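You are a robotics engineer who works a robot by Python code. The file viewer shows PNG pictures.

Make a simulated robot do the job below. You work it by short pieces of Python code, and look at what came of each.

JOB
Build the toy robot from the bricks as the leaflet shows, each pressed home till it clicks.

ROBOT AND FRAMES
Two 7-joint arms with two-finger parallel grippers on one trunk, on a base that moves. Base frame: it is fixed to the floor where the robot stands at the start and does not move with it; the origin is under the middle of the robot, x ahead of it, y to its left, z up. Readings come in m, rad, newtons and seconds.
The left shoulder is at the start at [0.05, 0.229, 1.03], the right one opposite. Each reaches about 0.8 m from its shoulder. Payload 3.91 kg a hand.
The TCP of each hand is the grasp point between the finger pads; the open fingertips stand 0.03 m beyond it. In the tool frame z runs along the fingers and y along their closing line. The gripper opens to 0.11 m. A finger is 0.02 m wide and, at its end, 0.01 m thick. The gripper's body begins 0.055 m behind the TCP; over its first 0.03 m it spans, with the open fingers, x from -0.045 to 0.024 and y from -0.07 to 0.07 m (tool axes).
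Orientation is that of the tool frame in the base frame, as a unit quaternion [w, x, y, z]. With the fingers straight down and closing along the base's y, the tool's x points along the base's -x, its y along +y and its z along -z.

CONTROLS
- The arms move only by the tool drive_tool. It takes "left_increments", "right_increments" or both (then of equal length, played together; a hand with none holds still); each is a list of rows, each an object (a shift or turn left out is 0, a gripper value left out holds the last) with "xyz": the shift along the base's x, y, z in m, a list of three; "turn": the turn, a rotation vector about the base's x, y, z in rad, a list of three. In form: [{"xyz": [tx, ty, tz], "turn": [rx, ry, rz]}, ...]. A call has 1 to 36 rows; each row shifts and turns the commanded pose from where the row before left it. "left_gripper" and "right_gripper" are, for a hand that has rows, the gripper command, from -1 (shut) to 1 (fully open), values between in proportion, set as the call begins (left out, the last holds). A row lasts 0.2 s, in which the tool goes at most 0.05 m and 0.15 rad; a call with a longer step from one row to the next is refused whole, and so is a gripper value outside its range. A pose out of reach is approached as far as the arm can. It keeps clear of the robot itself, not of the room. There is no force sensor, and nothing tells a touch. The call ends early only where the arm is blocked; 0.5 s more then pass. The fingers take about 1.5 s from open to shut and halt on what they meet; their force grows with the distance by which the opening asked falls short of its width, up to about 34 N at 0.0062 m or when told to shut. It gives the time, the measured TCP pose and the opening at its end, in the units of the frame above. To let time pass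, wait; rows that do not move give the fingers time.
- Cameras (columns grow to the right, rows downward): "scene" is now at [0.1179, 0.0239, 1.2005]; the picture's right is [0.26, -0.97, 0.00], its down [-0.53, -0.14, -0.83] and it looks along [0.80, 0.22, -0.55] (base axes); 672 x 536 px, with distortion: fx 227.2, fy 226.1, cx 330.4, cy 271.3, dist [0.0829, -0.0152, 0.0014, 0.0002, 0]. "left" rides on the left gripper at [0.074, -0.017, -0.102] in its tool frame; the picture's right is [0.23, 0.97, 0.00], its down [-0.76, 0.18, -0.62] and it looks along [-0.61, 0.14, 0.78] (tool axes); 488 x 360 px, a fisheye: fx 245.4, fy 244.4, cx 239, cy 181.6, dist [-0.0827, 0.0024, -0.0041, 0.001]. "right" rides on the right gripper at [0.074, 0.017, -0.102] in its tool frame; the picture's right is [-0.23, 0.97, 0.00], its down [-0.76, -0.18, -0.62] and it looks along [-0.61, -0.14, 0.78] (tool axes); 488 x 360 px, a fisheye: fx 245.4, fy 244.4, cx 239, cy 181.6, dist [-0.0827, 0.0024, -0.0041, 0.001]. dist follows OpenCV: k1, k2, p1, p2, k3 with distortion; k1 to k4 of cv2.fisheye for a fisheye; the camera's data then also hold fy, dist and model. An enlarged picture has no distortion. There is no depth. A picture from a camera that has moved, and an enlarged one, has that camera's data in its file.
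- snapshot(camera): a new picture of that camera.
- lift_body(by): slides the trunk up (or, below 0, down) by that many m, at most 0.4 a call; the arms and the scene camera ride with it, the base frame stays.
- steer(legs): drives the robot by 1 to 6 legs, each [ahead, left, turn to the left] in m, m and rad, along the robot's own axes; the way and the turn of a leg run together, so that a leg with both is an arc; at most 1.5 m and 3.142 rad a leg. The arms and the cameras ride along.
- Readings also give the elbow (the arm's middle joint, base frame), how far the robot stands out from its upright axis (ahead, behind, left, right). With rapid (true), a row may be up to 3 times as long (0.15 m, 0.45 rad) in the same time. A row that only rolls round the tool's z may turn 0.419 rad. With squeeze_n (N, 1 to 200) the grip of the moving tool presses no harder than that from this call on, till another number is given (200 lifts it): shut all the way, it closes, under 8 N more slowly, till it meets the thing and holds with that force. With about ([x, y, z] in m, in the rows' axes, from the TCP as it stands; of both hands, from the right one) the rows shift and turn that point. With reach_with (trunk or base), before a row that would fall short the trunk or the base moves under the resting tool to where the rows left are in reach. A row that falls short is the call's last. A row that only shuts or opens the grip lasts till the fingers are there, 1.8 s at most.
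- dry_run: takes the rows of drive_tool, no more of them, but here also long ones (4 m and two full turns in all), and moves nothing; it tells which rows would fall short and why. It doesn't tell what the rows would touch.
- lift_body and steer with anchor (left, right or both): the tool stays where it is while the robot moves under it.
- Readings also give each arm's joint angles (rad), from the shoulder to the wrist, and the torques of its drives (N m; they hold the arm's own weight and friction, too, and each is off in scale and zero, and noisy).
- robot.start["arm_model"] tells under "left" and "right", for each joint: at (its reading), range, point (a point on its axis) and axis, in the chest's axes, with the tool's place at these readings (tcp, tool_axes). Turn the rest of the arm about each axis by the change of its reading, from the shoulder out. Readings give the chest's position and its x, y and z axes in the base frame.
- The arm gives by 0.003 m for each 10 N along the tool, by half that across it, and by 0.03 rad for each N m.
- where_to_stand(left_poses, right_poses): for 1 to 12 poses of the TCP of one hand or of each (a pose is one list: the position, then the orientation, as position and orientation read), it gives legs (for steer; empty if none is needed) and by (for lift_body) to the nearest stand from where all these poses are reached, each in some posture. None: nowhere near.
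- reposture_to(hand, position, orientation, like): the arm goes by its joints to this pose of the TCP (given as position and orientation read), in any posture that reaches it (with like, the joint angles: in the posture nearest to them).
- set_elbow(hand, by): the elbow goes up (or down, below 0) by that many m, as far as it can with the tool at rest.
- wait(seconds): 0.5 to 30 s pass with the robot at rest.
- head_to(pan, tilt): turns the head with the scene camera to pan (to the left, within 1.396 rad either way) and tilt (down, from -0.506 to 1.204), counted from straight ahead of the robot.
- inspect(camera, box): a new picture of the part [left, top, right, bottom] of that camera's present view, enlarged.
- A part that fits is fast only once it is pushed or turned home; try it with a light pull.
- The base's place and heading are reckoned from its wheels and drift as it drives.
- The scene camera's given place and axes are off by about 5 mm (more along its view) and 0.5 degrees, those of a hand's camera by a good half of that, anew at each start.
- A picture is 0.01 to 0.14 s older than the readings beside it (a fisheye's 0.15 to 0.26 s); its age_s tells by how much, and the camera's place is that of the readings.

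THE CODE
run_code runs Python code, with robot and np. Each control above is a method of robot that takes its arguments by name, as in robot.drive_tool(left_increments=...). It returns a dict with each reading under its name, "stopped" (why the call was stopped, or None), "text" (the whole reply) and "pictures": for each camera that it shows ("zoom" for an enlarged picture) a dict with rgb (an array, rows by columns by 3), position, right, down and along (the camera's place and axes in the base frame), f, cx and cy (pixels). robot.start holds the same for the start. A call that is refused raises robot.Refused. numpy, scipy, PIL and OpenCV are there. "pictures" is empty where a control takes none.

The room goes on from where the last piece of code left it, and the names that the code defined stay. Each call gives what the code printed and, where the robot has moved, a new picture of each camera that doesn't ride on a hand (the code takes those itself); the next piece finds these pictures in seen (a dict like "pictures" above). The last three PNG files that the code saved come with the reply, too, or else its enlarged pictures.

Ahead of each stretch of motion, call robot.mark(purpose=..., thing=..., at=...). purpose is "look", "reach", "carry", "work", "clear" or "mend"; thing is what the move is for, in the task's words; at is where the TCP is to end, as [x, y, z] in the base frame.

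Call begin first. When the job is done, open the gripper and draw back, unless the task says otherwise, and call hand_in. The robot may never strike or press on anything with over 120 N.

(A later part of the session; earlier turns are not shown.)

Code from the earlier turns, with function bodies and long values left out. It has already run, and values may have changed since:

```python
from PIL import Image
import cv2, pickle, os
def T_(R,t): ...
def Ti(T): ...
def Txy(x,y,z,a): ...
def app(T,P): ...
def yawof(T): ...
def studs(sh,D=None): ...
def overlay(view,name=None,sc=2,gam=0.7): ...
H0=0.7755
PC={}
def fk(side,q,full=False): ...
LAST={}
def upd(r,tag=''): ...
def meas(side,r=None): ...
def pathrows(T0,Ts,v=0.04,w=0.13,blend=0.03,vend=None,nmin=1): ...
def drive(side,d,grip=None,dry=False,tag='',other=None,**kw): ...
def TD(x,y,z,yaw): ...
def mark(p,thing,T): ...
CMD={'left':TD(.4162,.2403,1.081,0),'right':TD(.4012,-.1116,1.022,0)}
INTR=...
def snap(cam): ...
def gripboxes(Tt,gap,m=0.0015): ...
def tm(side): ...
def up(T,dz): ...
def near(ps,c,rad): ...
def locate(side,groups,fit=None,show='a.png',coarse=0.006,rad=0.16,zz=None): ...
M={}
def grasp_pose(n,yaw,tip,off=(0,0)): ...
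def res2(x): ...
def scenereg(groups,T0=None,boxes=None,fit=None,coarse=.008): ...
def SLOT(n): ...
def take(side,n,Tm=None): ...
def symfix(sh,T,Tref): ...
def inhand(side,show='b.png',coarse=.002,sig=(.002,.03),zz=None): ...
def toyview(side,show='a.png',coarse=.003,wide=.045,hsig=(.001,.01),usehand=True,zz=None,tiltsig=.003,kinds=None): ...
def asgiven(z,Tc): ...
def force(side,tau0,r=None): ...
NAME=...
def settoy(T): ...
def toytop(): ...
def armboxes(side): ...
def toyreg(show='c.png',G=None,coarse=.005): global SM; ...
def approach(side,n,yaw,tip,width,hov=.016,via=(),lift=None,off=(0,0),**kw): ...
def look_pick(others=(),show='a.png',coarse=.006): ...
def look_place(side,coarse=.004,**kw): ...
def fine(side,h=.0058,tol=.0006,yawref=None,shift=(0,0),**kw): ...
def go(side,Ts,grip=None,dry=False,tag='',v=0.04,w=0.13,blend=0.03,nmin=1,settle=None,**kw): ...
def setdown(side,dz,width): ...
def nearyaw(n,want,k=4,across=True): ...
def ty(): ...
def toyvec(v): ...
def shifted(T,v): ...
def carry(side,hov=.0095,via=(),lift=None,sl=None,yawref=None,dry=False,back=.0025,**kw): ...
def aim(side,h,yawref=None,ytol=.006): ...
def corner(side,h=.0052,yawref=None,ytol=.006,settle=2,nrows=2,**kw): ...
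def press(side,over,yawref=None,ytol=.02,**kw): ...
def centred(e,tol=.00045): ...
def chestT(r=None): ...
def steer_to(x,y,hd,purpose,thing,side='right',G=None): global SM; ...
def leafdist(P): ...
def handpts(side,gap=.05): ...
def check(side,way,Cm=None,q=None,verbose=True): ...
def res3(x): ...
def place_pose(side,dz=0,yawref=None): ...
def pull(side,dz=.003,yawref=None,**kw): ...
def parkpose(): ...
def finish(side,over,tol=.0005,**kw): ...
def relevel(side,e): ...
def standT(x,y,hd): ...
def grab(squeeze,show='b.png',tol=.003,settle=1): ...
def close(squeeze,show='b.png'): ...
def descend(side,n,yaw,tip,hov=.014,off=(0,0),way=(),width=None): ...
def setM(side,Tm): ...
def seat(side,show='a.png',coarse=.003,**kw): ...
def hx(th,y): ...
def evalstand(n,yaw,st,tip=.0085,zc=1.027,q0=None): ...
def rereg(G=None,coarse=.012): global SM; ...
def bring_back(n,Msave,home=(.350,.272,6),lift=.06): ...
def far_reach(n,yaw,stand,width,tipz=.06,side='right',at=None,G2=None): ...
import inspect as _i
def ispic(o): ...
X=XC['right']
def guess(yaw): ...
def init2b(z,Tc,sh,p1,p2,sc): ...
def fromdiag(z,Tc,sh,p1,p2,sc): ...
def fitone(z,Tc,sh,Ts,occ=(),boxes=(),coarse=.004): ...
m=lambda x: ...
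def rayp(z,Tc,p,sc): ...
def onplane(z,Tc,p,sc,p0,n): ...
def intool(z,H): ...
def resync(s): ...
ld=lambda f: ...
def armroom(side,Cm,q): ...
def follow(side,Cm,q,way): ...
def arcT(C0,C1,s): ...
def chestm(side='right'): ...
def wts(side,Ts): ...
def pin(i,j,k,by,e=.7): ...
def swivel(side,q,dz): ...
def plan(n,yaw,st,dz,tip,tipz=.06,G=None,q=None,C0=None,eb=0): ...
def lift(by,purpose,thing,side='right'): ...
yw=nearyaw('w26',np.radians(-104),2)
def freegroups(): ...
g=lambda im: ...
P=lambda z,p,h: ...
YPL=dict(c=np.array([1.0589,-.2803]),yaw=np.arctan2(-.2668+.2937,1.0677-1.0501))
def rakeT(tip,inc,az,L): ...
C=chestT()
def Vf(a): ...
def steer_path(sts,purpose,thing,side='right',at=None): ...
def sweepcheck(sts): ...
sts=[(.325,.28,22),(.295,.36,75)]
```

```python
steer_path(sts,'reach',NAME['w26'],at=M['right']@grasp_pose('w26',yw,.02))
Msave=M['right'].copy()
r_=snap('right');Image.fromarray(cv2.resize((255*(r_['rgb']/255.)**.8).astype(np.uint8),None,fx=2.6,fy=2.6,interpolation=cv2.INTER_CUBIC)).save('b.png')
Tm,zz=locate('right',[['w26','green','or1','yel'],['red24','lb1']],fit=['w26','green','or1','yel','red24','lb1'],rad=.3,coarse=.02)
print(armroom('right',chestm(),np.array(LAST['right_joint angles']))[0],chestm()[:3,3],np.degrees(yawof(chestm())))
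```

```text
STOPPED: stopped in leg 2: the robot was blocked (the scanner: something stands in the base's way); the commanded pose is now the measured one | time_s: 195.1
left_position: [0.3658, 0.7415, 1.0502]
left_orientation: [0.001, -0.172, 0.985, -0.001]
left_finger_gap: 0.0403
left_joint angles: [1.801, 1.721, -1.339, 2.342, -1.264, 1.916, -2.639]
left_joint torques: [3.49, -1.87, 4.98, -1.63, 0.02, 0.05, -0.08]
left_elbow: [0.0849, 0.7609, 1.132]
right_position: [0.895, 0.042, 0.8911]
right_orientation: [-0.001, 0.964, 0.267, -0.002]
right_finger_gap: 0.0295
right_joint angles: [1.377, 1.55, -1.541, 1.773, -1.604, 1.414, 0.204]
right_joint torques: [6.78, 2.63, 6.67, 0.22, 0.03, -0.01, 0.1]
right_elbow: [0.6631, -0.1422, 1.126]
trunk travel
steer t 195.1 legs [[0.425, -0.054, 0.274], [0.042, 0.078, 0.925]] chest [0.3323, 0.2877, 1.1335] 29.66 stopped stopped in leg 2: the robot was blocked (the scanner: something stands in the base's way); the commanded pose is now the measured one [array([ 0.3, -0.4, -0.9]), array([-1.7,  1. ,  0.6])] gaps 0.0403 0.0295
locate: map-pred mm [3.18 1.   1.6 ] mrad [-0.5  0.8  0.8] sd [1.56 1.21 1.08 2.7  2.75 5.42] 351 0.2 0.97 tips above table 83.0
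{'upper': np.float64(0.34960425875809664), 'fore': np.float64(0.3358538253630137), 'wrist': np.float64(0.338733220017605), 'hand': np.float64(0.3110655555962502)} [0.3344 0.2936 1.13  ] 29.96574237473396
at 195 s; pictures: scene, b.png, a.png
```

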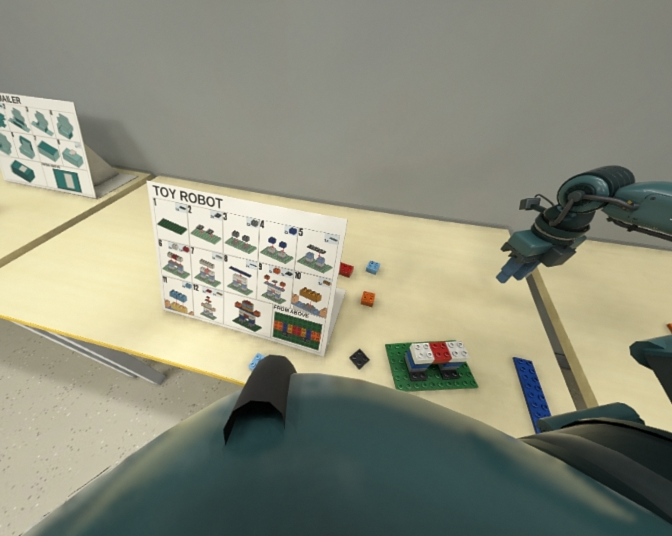

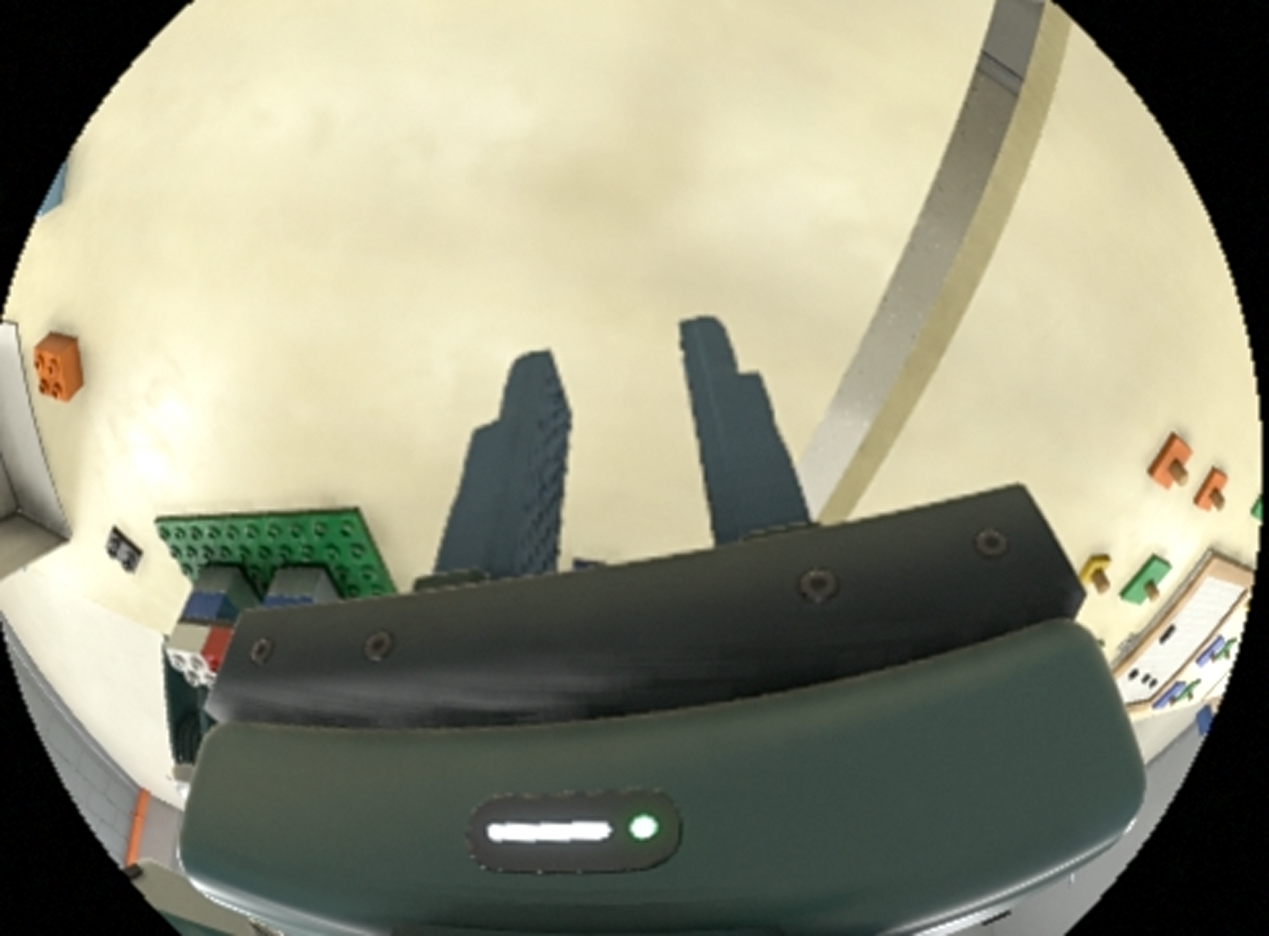

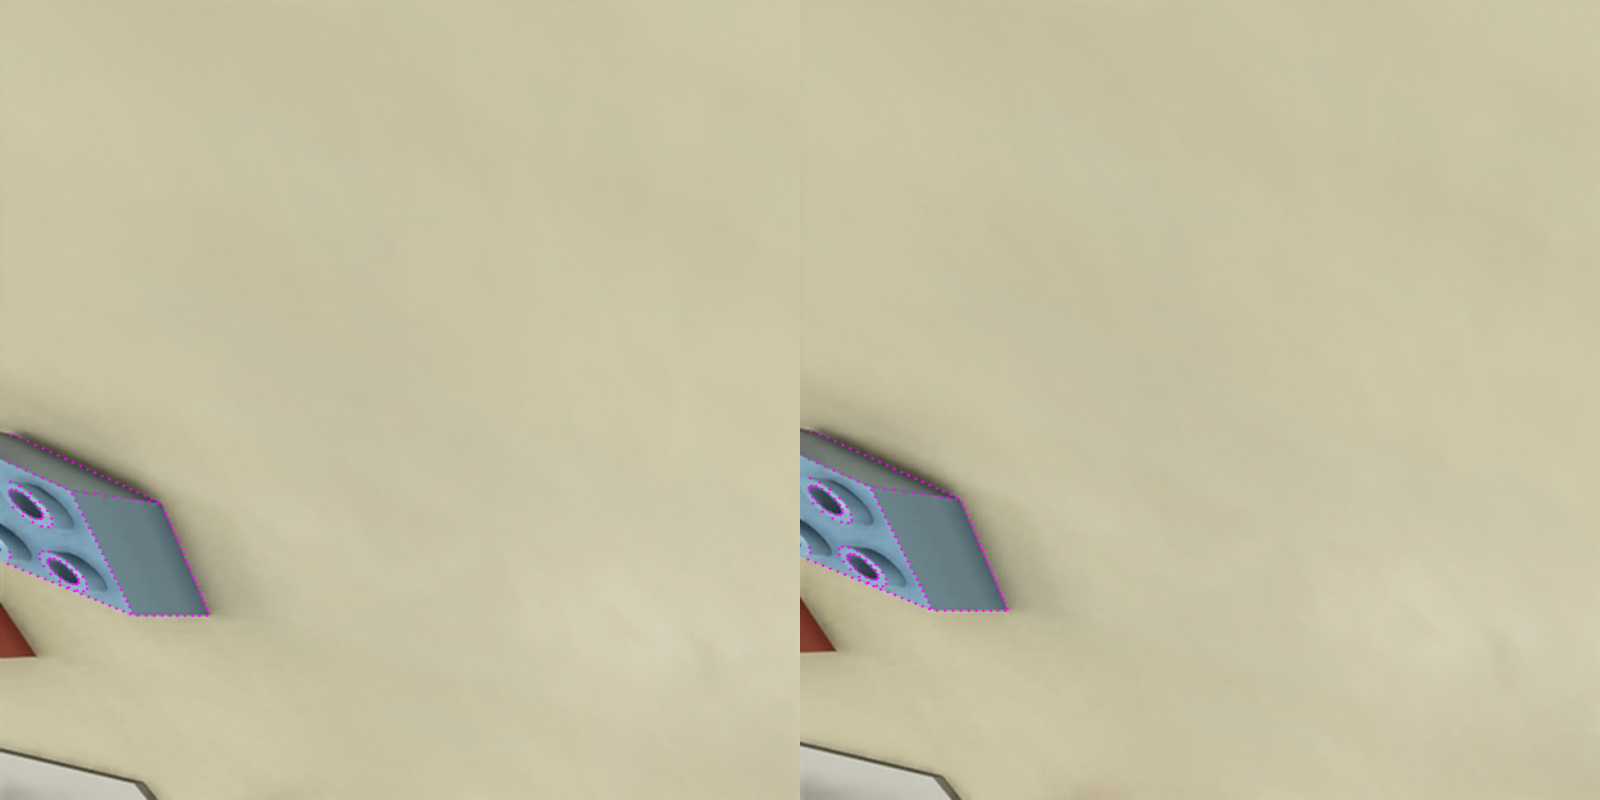

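```python
M['right']=Msave.copy()
for s_ in CMD: resync(s_)
vs=rereg([['or2'],['k22'],['lb1','red24'],['base']])
def edge_d(C): return .531-.0525*(C[1,3]-.274)-C[0,3]
def support(C,a=.135,b=.18):
    t=yawof(C)-np.radians(3);return a*abs(np.cos(t))+b*abs(np.sin(t))
def bodycheck(sts):
    C=chestm();o=[]
    for st in sts:
        N=standT(*st);N[2,3]=C[2,3]
        o.append([round(float(edge_d(A)-support(A)),3) for A in(arcT(C,N,s_) for s_ in np.linspace(0,1,7))]);C=N
    print('body room',o)
C=chestm();print(C[:3,3],np.degrees(yawof(C)),edge_d(C),support(C))
for sts in([(.285,.36,75)],[(.285,.30,45),(.29,.36,75)],[(.28,.34,70)]):
    bodycheck(sts);sweepcheck(sts)
```

```text
scenereg [ 5.55  2.08 -0.96] [-2.7 -1.1  1.9] 3136 0.28 0.87
  map shift at table [6.3 1.4 0. ] 1.9
[0.3374 0.2932 1.13  ] 30.06438573489159 0.19257392438199378 0.20211539761108582
body room [[-0.01, -0.017, -0.018, -0.014, -0.005, 0.009, 0.029]]
{'left': {'upper': 0.421, 'fore': 0.389, 'wrist': 0.355, 'hand': 0.31}, 'right': {'upper': 0.079, 'fore': 0.045, 'wrist': 0.046, 'hand': 0.028}} hand-toy 0.256 tips 0.082 end [0.8546 0.5888 0.8871]
body room [[-0.01, -0.005, -0.0, 0.005, 0.011, 0.017, 0.024], [0.024, 0.017, 0.013, 0.012, 0.013, 0.017, 0.024]]
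{'left': {'upper': 0.421, 'fore': 0.389, 'wrist': 0.355, 'hand': 0.31}, 'right': {'upper': 0.079, 'fore': 0.049, 'wrist': 0.051, 'hand': 0.032}} hand-toy 0.22 tips 0.082 end [0.8596 0.5888 0.8871]
body room [[-0.01, -0.013, -0.013, -0.008, 0.001, 0.013, 0.029]]
{'left': {'upper': 0.421, 'fore': 0.389, 'wrist': 0.355, 'hand': 0.31}, 'right': {'upper': 0.131, 'fore': 0.046, 'wrist': 0.056, 'hand': 0.036}} hand-toy 0.252 tips 0.082 end [0.8674 0.5183 0.8871]
at 195 s; pictures: 758_zoom.png, 759_zoom.png, 760_zoom.png
```

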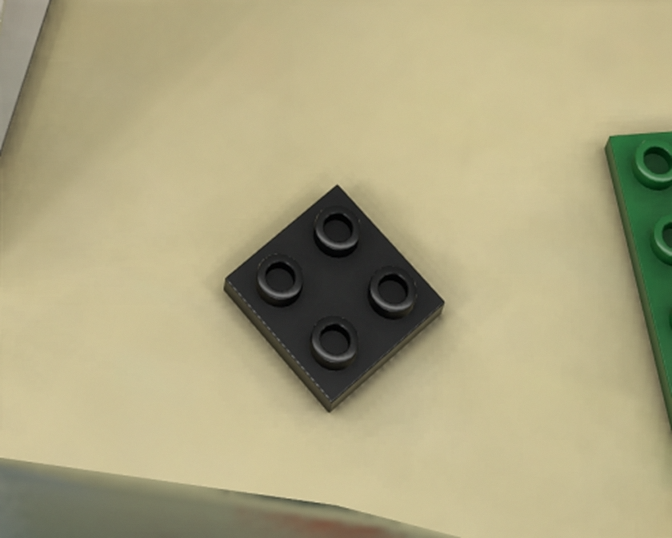

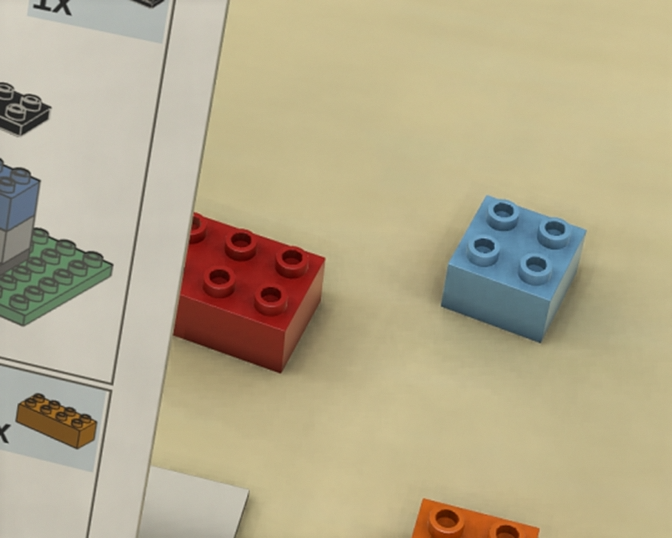

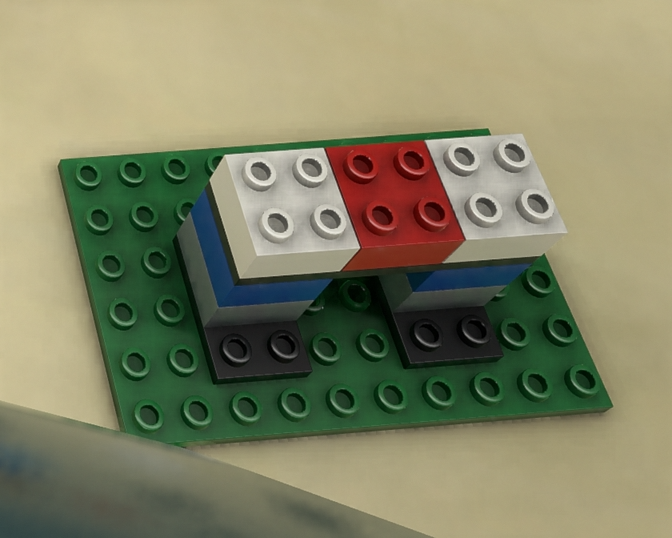

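```python
sts=[(.29,.305,45),(.292,.358,74)];bodycheck(sts);sweepcheck(sts)
steer_path(sts,'reach',NAME['w26'],at=M['right']@grasp_pose('w26',yw,.02))
Msave=M['right'].copy()
r_=snap('right');Image.fromarray(cv2.resize((255*(r_['rgb']/255.)**.8).astype(np.uint8),None,fx=2.6,fy=2.6,interpolation=cv2.INTER_CUBIC)).save('b.png')
if not LAST['stopped']:
    Tm,zz=locate('right',[['w26','green','or1','yel'],['red24','lb1']],fit=['w26','green','or1','yel','red24','lb1'],rad=.3,coarse=.02)
print(armroom('right',chestm(),np.array(LAST['right_joint angles']))[0],chestm()[:3,3],np.degrees(yawof(chestm())))
```

```text
body room [[-0.01, -0.006, -0.002, 0.002, 0.007, 0.013, 0.019], [0.019, 0.013, 0.01, 0.009, 0.01, 0.014, 0.02]]
{'left': {'upper': 0.421, 'fore': 0.389, 'wrist': 0.355, 'hand': 0.31}, 'right': {'upper': 0.087, 'fore': 0.051, 'wrist': 0.056, 'hand': 0.037}} hand-toy 0.226 tips 0.082 end [0.8655 0.5769 0.8871]
steer t 197.9 legs [[-0.031, 0.038, 0.261], [0.047, 0.025, 0.506]] chest [0.2886, 0.3505, 1.1339] 73.86 stopped None [array([-0.6, -0.4, -0.1]), array([-0.2,  1.1,  0.3])] gaps 0.0403 0.0295
locate: map-pred mm [-2.06  1.93  0.35] mrad [-3.2  0.7  4.2] sd [0.18 0.2  0.13 2.13 1.89 0.53] 1739 0.28 0.93 tips above table 81.8
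{'upper': np.float64(0.08564343582874431), 'fore': np.float64(0.05065733461036419), 'wrist': np.float64(0.054654736526348446), 'hand': np.float64(0.03535629383091812)} [0.2913 0.3575 1.1304] 74.2799110365648
at 198 s; pictures: scene, b.png, a.png
```

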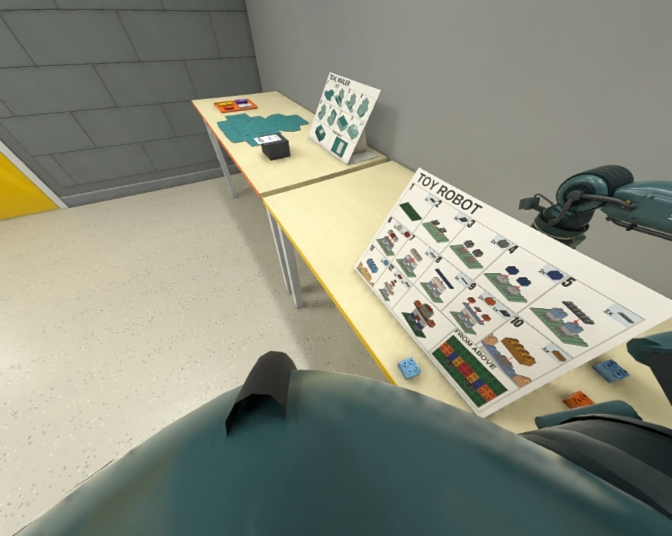

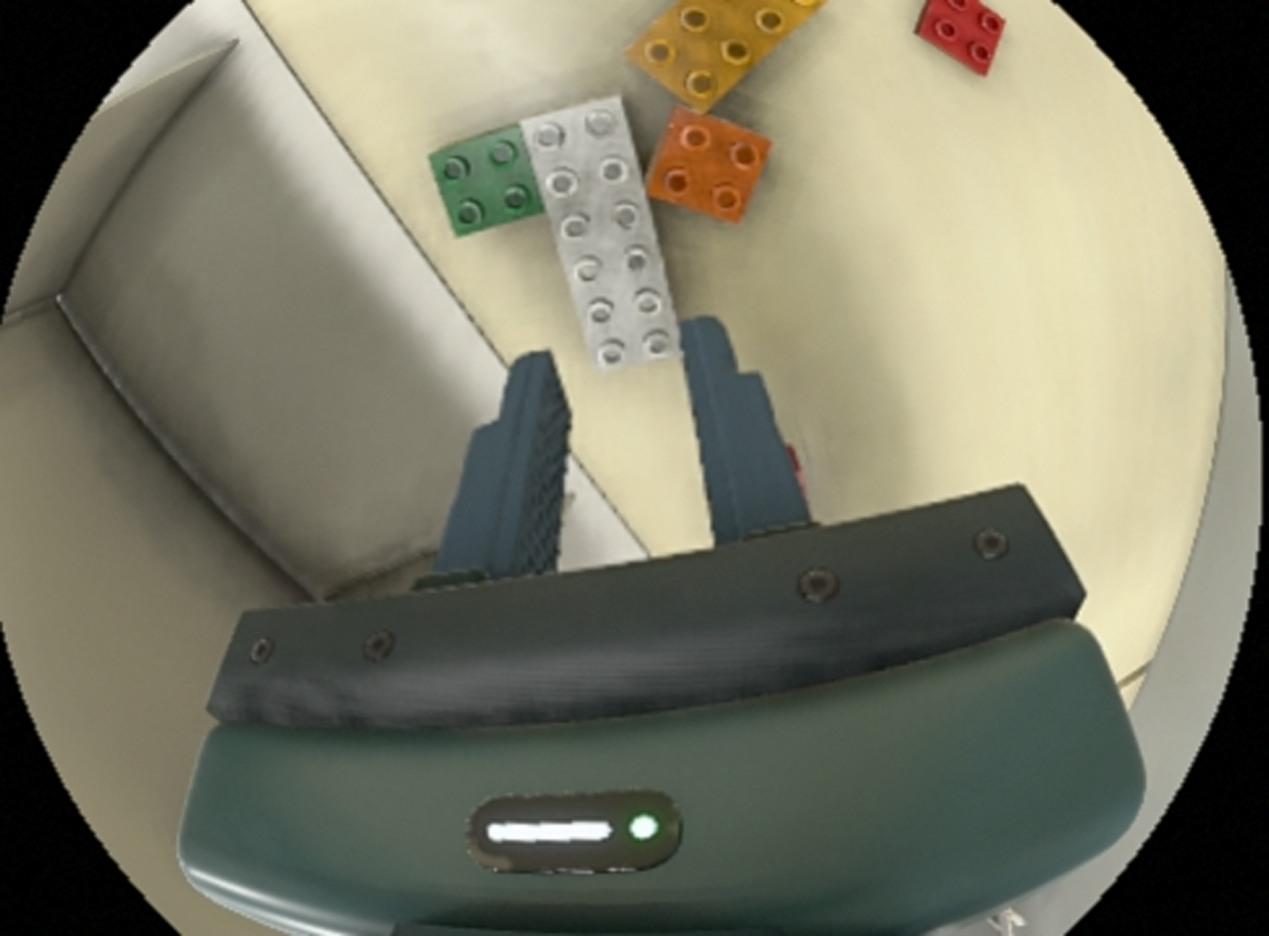

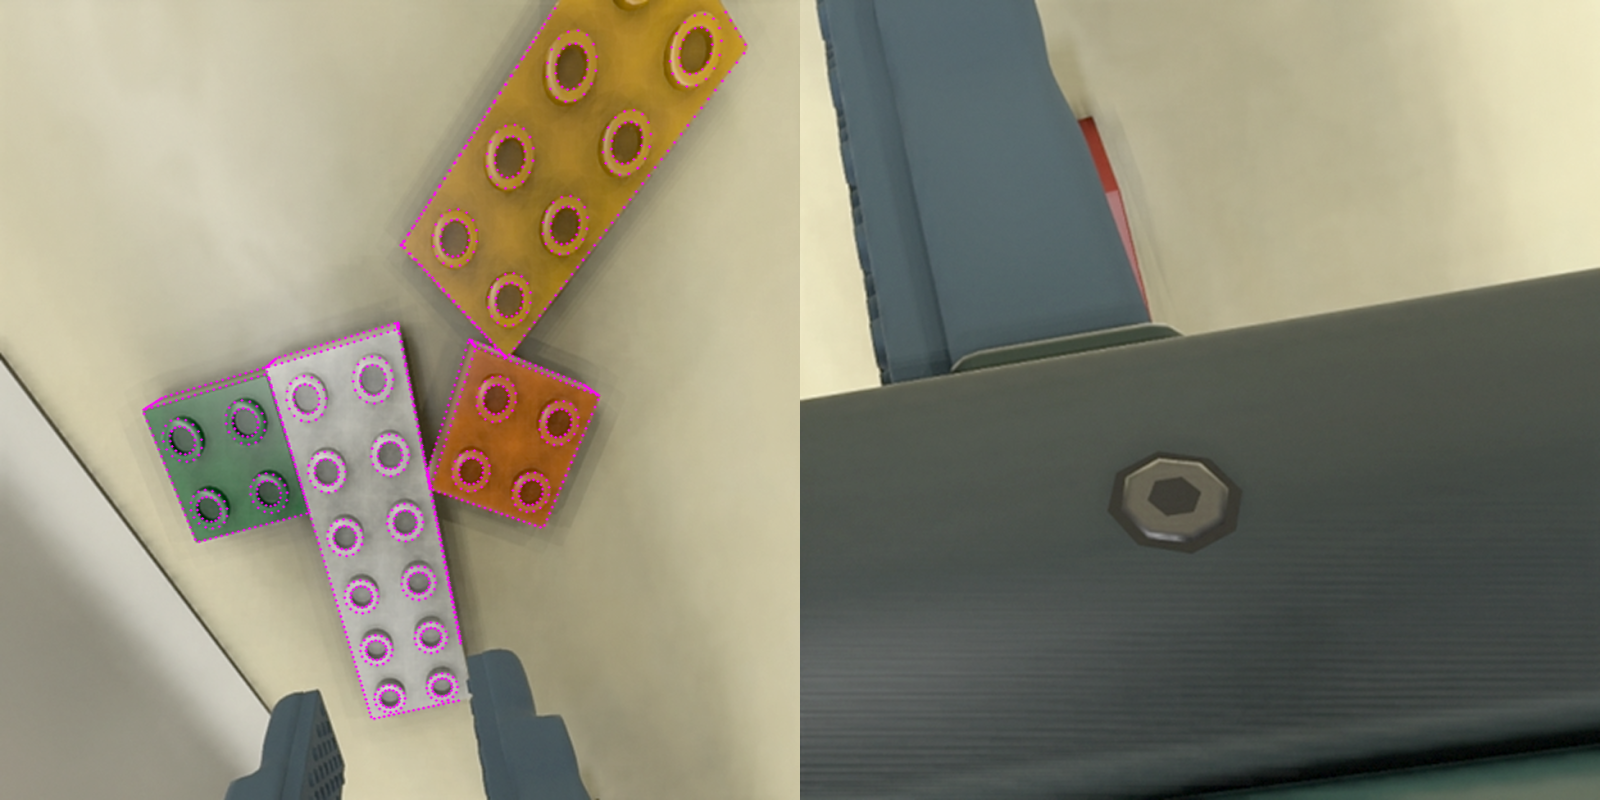

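```python
zR=robot.inspect(camera='right',box=[335,0,405,50])['pictures']['zoom'];zR['cam']='right'
Tc=Tm@X;cpx=np.array([[962/2.6,35/2.6]]);
I=INTR['hand'];K=np.array([[I['fx'],0,I['cx']],[0,I['fy'],I['cy']],[0,0,1]]);u=cv2.fisheye.undistortPoints(cpx.reshape(-1,1,2),K,I['d']).ravel()
d=Tc[:3,:3]@np.r_[u,1];c=Tc[:3,3]+d*(H0+.0063-Tc[2,3])/d[2];print(c)
PC['redpl']['T']=fitone(zR,Tc,(2,2,'p'),[Txy(c[0],c[1],H0,np.radians(a)) for a in range(0,90,10)],coarse=.003);PC['redpl']['held']=False
overlay((zR,Tc,[((2,2,'p'),PC['redpl']['T'],1)],[]),'a.png')
G=grasp_pose('w26',yw,.02)
for n in('or1','green'):
    print(n,np.round(app(Ti(G),app(PC[n]['T'],np.c_[studs((2,2)),np.full(4,.023)]))[:,:2]*1e3,1).tolist())
```

```text
[1.0205 0.6178 0.7818]
  fit [1.0226 0.6205] 44.7 264 0.6 0.66
or1 [[7.7, 40.2], [16.0, 26.5], [21.3, 48.5], [29.6, 34.8]]
green [[22.8, -23.5], [22.8, -39.5], [38.8, -23.5], [38.8, -39.5]]
at 198 s; pictures: a.png
```

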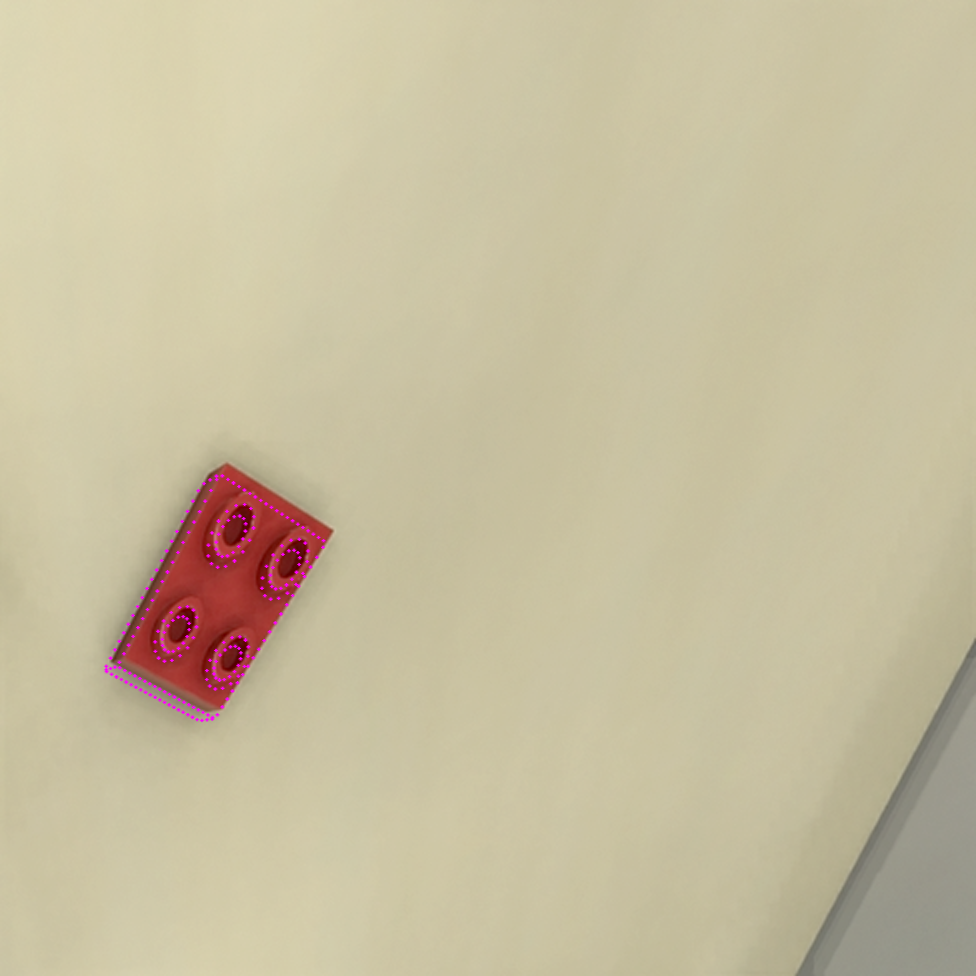

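```python
T=PC['redpl']['T'];PC['redpl']['T']=fitone(zR,Tc,(2,2,'p'),[T@Txy(a,b,0,0) for a in(-.0015,0,.0015) for b in(-.0015,0,.0015)],coarse=0)
G=grasp_pose('w26',yw,.02);qs,w=follow('right',chestm(),np.array(LAST['right_joint angles']),[G]);print(armroom('right',chestm(),qs[-1])[0])
descend('right','w26',yw,.02)
Tm,zz=look_pick(['green','or1'],coarse=.003)
for n in('w26','green','or1'): PC[n]['T']=fitone(zz[1],Tm@X,PC[n]['sh'],[PC[n]['T']],boxes=gripboxes(Tm,.0295),coarse=0)
print(LAST['right_elbow'])
```

```text
fit [1.0239 0.6216] 45.0 287 0.23 0.97
{'upper': np.float64(0.06502547978867601), 'fore': np.float64(0.034863267708143464), 'wrist': np.float64(0.05829392056407129), 'hand': np.float64(0.06735992860815346)}
dry 7 every row is in reach
hover w26 t 199.2 cmd [0.8641 0.5808 0.8419] meas-cmd mm [-1.5  1.9  0.3] mrad [-3.7  4.7 -7.7] gap 0.0295
locate: map-pred mm [-0.07  0.16 -0.06] mrad [-4.3  1.4 -4.9] sd [0.05 0.06 0.06 1.43 1.1  0.47] 2717 0.3 0.91 tips above table 33.1
  fit [0.8652 0.5921] 76.0 649 0.19 0.96
  fit [0.8419 0.6294] 76.1 292 0.2 0.91
  fit [0.906  0.6011] 44.8 305 0.17 0.93
[0.8329, 0.2963, 1.1209]
at 199 s; pictures: scene, a.png
```

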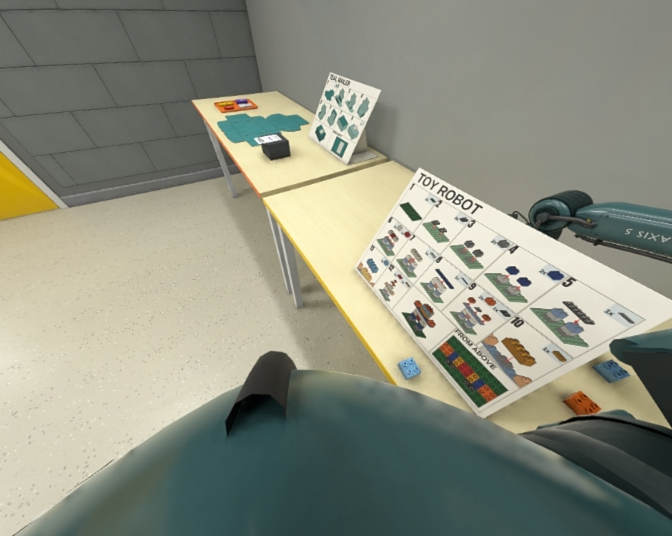

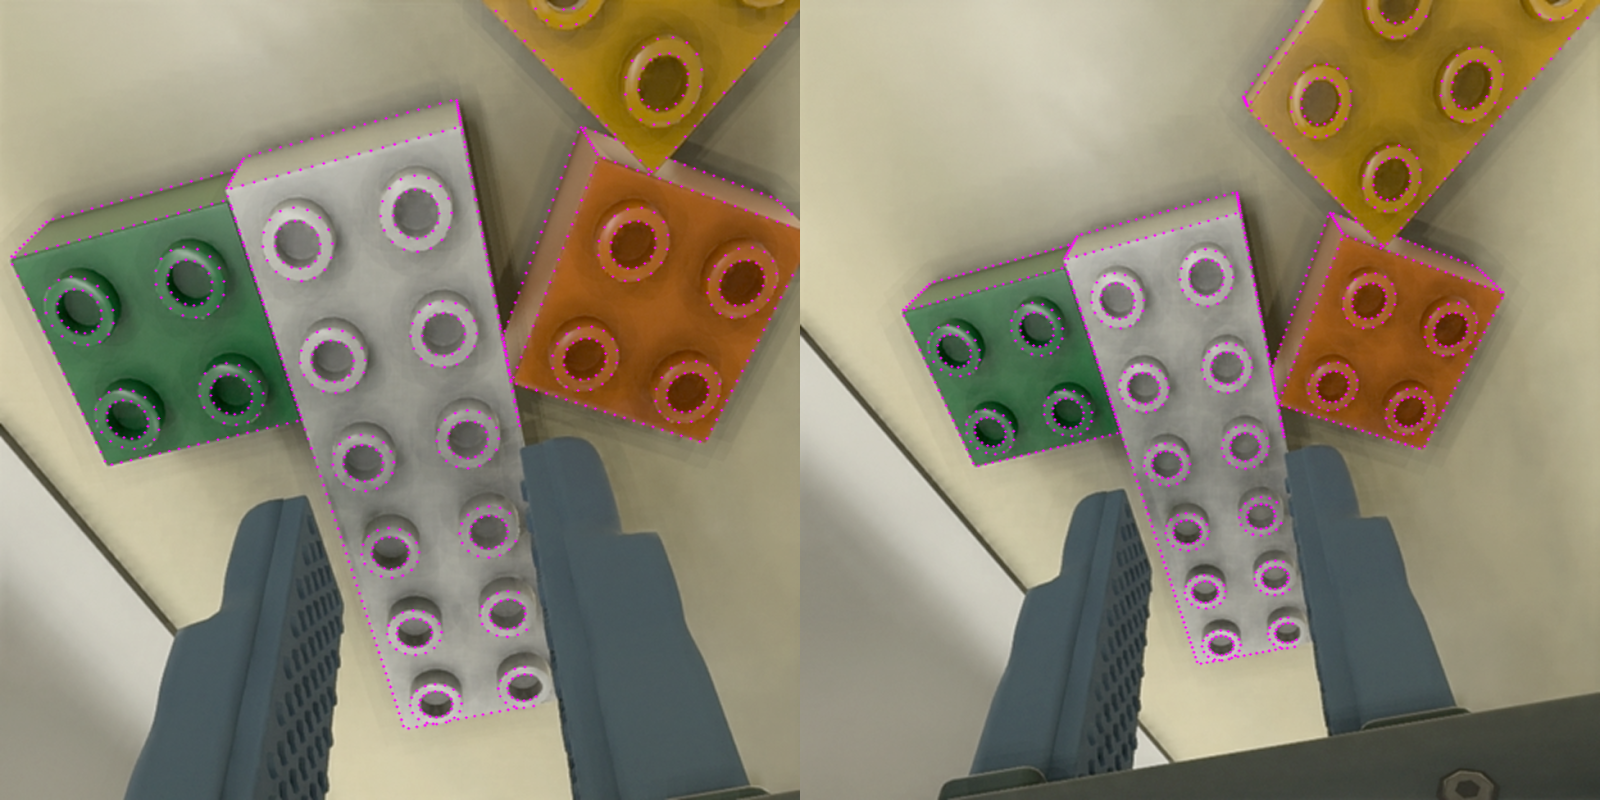

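```python
Msave=M['right'].copy()
grab(22,tol=.0012,settle=2)
```

```text
down t 200.1 cmd [0.8642 0.5808 0.8288] meas-cmd mm [ 0.5  0.7 -0.3] mrad [-4.   1.9 -0.5] gap 0.029
locate: map-pred mm [ 0.44 -0.98  0.42] mrad [-1.2  0.8  2.4] sd [0.06 0.08 0.14 2.39 1.94 0.99] 624 0.26 0.93 tips above table 20.4
  off in tool axes [-0.8  0.7 -0.4]
close t 200.9 cmd [0.8642 0.5808 0.8288] meas-cmd mm [ 0.5  0.7 -0.2] mrad [-4.   1.9 -2.9] gap 0.025
inhand: bottom centre in tool mm [ 0.89 -0.06 50.18] mrad [-0.6  2.5 -1. ] change [ 0.05 -0.6   0.24 -0.55 -2.5   3.84] sd [0.11 0.09 0.15 3.73 2.53 1.04] 569 0.28 0.93
at 201 s; pictures: scene, b.png
```

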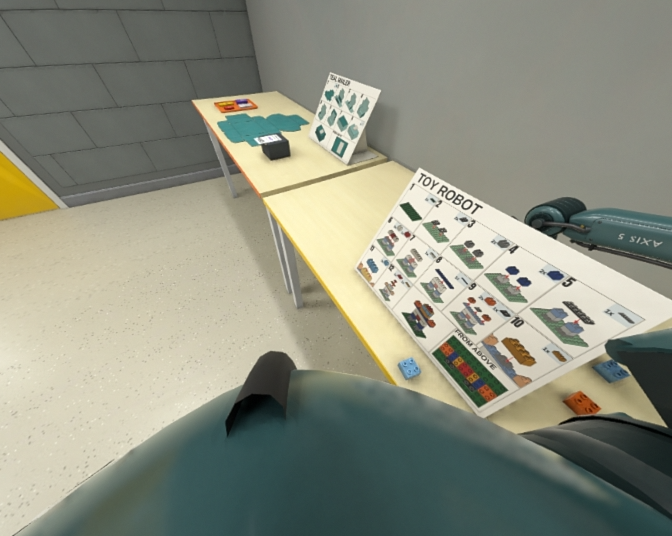

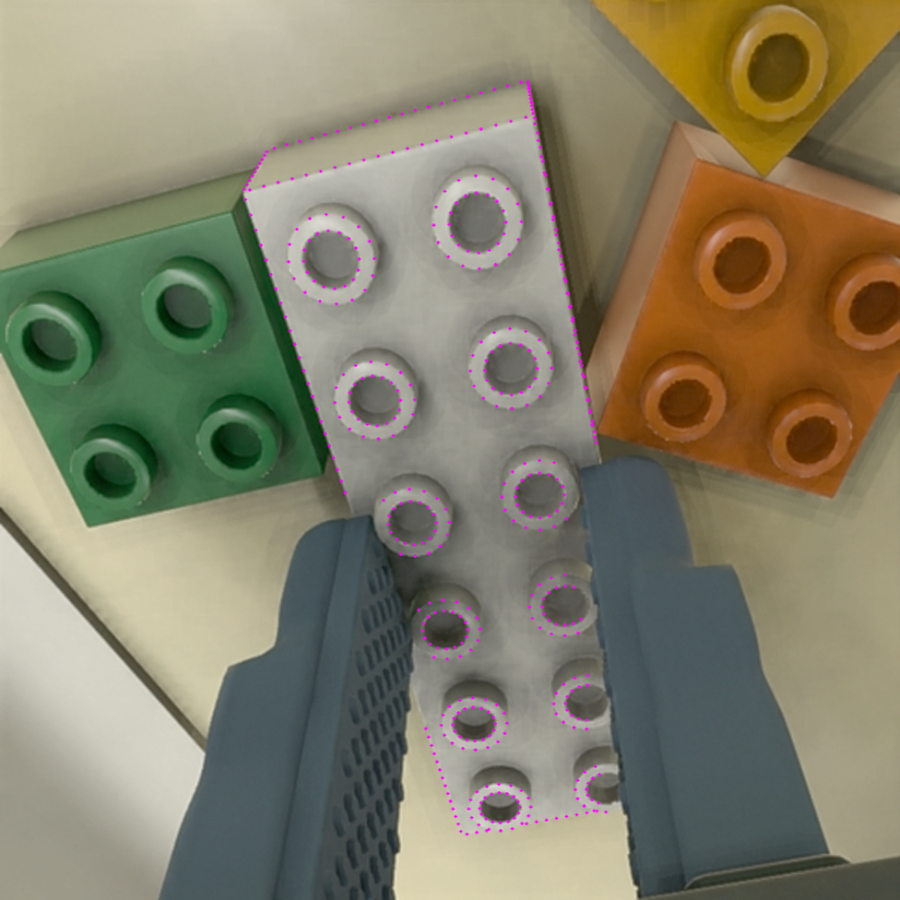

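```python
def come_back(n,Ms,sts,lift=.065,G=None):
    at=M['right']@place_pose('right');mark('carry',NAME[n],at)
    rows=np.zeros((4,6));rows[:,2]=np.array([.12,.3,.38,.2])*lift
    drive('right',rows,tag='lift');M['right']=Ms.copy()
    if LAST['right_finger_gap']<.02: raise RuntimeError('lost')
    steer_path(sts,'carry',NAME[n],at=at)
    if LAST['stopped']: raise RuntimeError('stopped')
    return rereg(G)
BACK=[(.29,.305,45),(.345,.272,6)];bodycheck(BACK)
come_back('w26',Msave,BACK)
print(chestm()[:3,3],np.degrees(yawof(chestm())),tm('right')[:3,3]);inhand('right')
way=carry('right',dry=True,via=[TD(.77,.02,H0+.15,np.radians(-120))],lift=0);check('right',way)
```

```text
body room [[0.022, 0.015, 0.011, 0.009, 0.01, 0.013, 0.019], [0.019, 0.015, 0.014, 0.016, 0.022, 0.03, 0.042]]
lift t 202.3 cmd [0.8642 0.5808 0.8938] meas-cmd mm [ 0.1  0.7 -0.9] mrad [-4.   1.9 -2.9] gap 0.025
steer t 206.0 legs [[-0.047, -0.026, -0.511], [0.036, -0.055, -0.681]] chest [0.3411, 0.2647, 1.1338] 5.09 stopped None [array([ 0.2,  0.1, -0.6]), array([ 0.3, -0.2, -1.4])] gaps 0.0403 0.025
scenereg [-0.73  0.66  0.78] [ 1.2  1.6 -5. ] 2632 0.24 0.94
  map shift at table [-1.6 -0.4  0. ] -5.0
[0.3428 0.2741 1.1303] 5.217216819160707 [ 0.7667 -0.1795  0.8905]
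inhand: bottom centre in tool mm [ 0.86  0.05 50.19] mrad [-4.4  2.1 -1.3] change [-0.03 -0.11 -0.01 -3.84  0.43  0.37] sd [0.11 0.09 0.15 4.02 2.37 1.02] 555 0.27 0.9
dry 21 every row is in reach
room {'upper': 0.43, 'fore': 0.197, 'wrist': 0.179, 'hand': 0.123} ik err 0.0 q [ 1.44  0.67 -1.51  2.28 -1.67  1.62 -0.27] elbow [ 0.6812 -0.1035  1.0975] reach 0.29
at 206 s; pictures: scene, b.png
```

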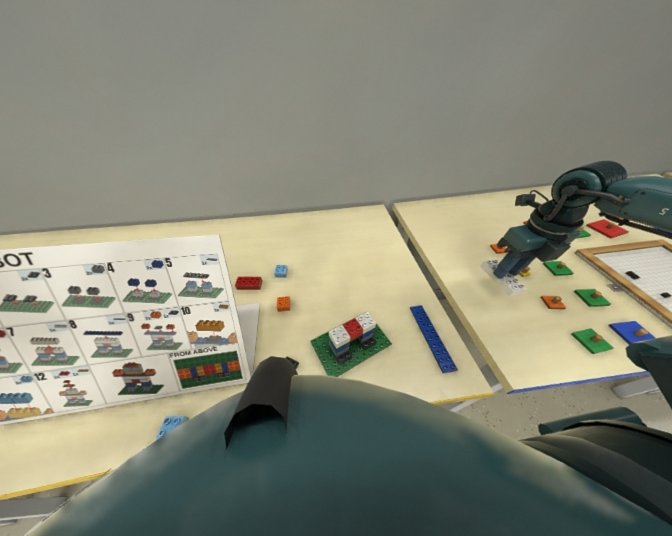

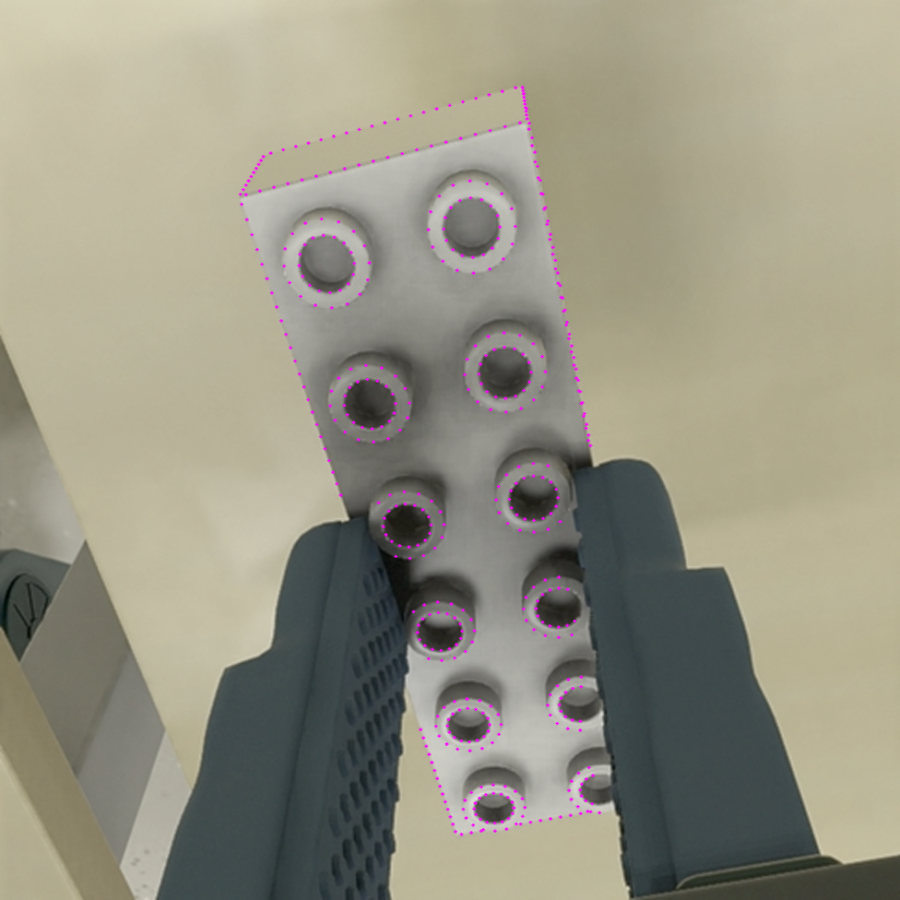

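```python
way=carry('right',dry=True,lift=0);check('right',way);print([np.round(T[:3,3],3) for T in way])
carry('right',lift=0)
e=look_place('right')
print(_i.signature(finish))
```

```text
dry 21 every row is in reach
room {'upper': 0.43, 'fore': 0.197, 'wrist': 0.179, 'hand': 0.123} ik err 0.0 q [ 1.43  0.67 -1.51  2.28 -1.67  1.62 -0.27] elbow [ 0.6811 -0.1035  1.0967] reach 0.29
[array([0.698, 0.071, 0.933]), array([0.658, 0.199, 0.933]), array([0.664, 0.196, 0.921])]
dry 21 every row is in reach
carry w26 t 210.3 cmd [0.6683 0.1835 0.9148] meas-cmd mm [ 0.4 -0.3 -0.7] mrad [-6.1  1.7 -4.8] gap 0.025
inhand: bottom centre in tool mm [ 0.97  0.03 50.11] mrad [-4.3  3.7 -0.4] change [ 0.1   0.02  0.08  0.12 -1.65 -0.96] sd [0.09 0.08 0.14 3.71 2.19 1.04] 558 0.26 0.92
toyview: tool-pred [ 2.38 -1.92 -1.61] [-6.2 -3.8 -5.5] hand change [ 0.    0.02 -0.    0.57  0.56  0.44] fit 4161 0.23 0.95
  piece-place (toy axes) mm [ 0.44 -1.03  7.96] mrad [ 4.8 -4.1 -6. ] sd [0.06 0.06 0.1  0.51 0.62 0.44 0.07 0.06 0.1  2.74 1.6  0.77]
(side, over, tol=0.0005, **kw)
at 210 s; pictures: scene, a.png
```

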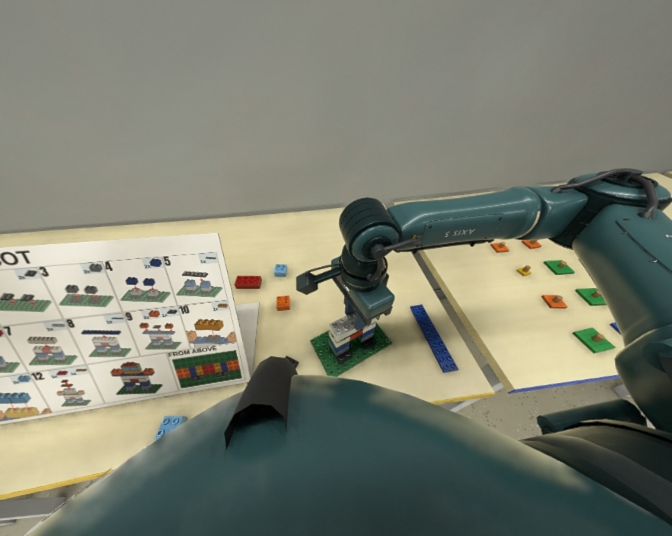

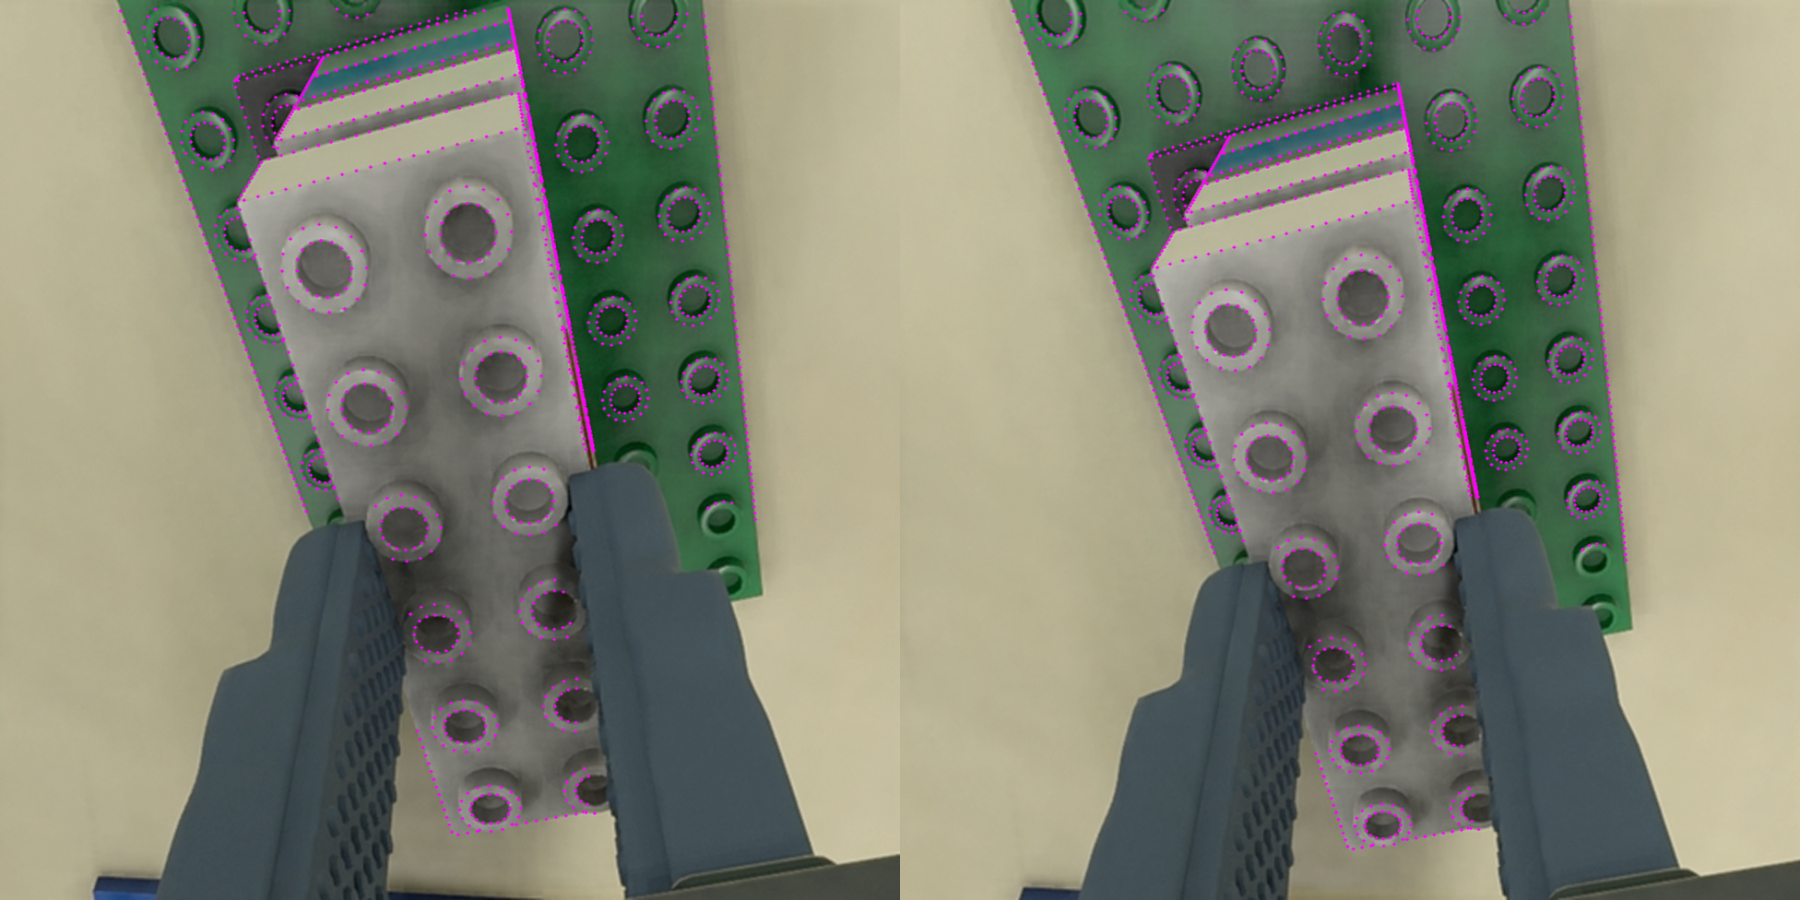

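```python
res=finish('right',.015,tol=.0006,h=.0053,ytol=.004);print(res)
```

```text
slant t 211.2 cmd [0.6693 0.184  0.9122] meas-cmd mm [ 1.  -0.5 -0.4] mrad [-5.5 -1.1  1.9] gap 0.025
toyview: tool-pred [ 0.68 -0.72  0.68] [-6.3 -3.7  2.8] hand change [ 0.02 -0.04  0.02 -0.52 -0.56 -0.29] fit 3650 0.23 0.95
  piece-place (toy axes) mm [1.31 0.43 6.  ] mrad [ 5.2 -3.6  2.5] sd [0.06 0.1  0.1  0.81 0.62 0.45 0.07 0.06 0.1  2.59 1.63 0.78]
  NOT centred [1.26 0.43]
False
at 211 s; pictures: scene, 794_zoom.png, 795_zoom.png
```

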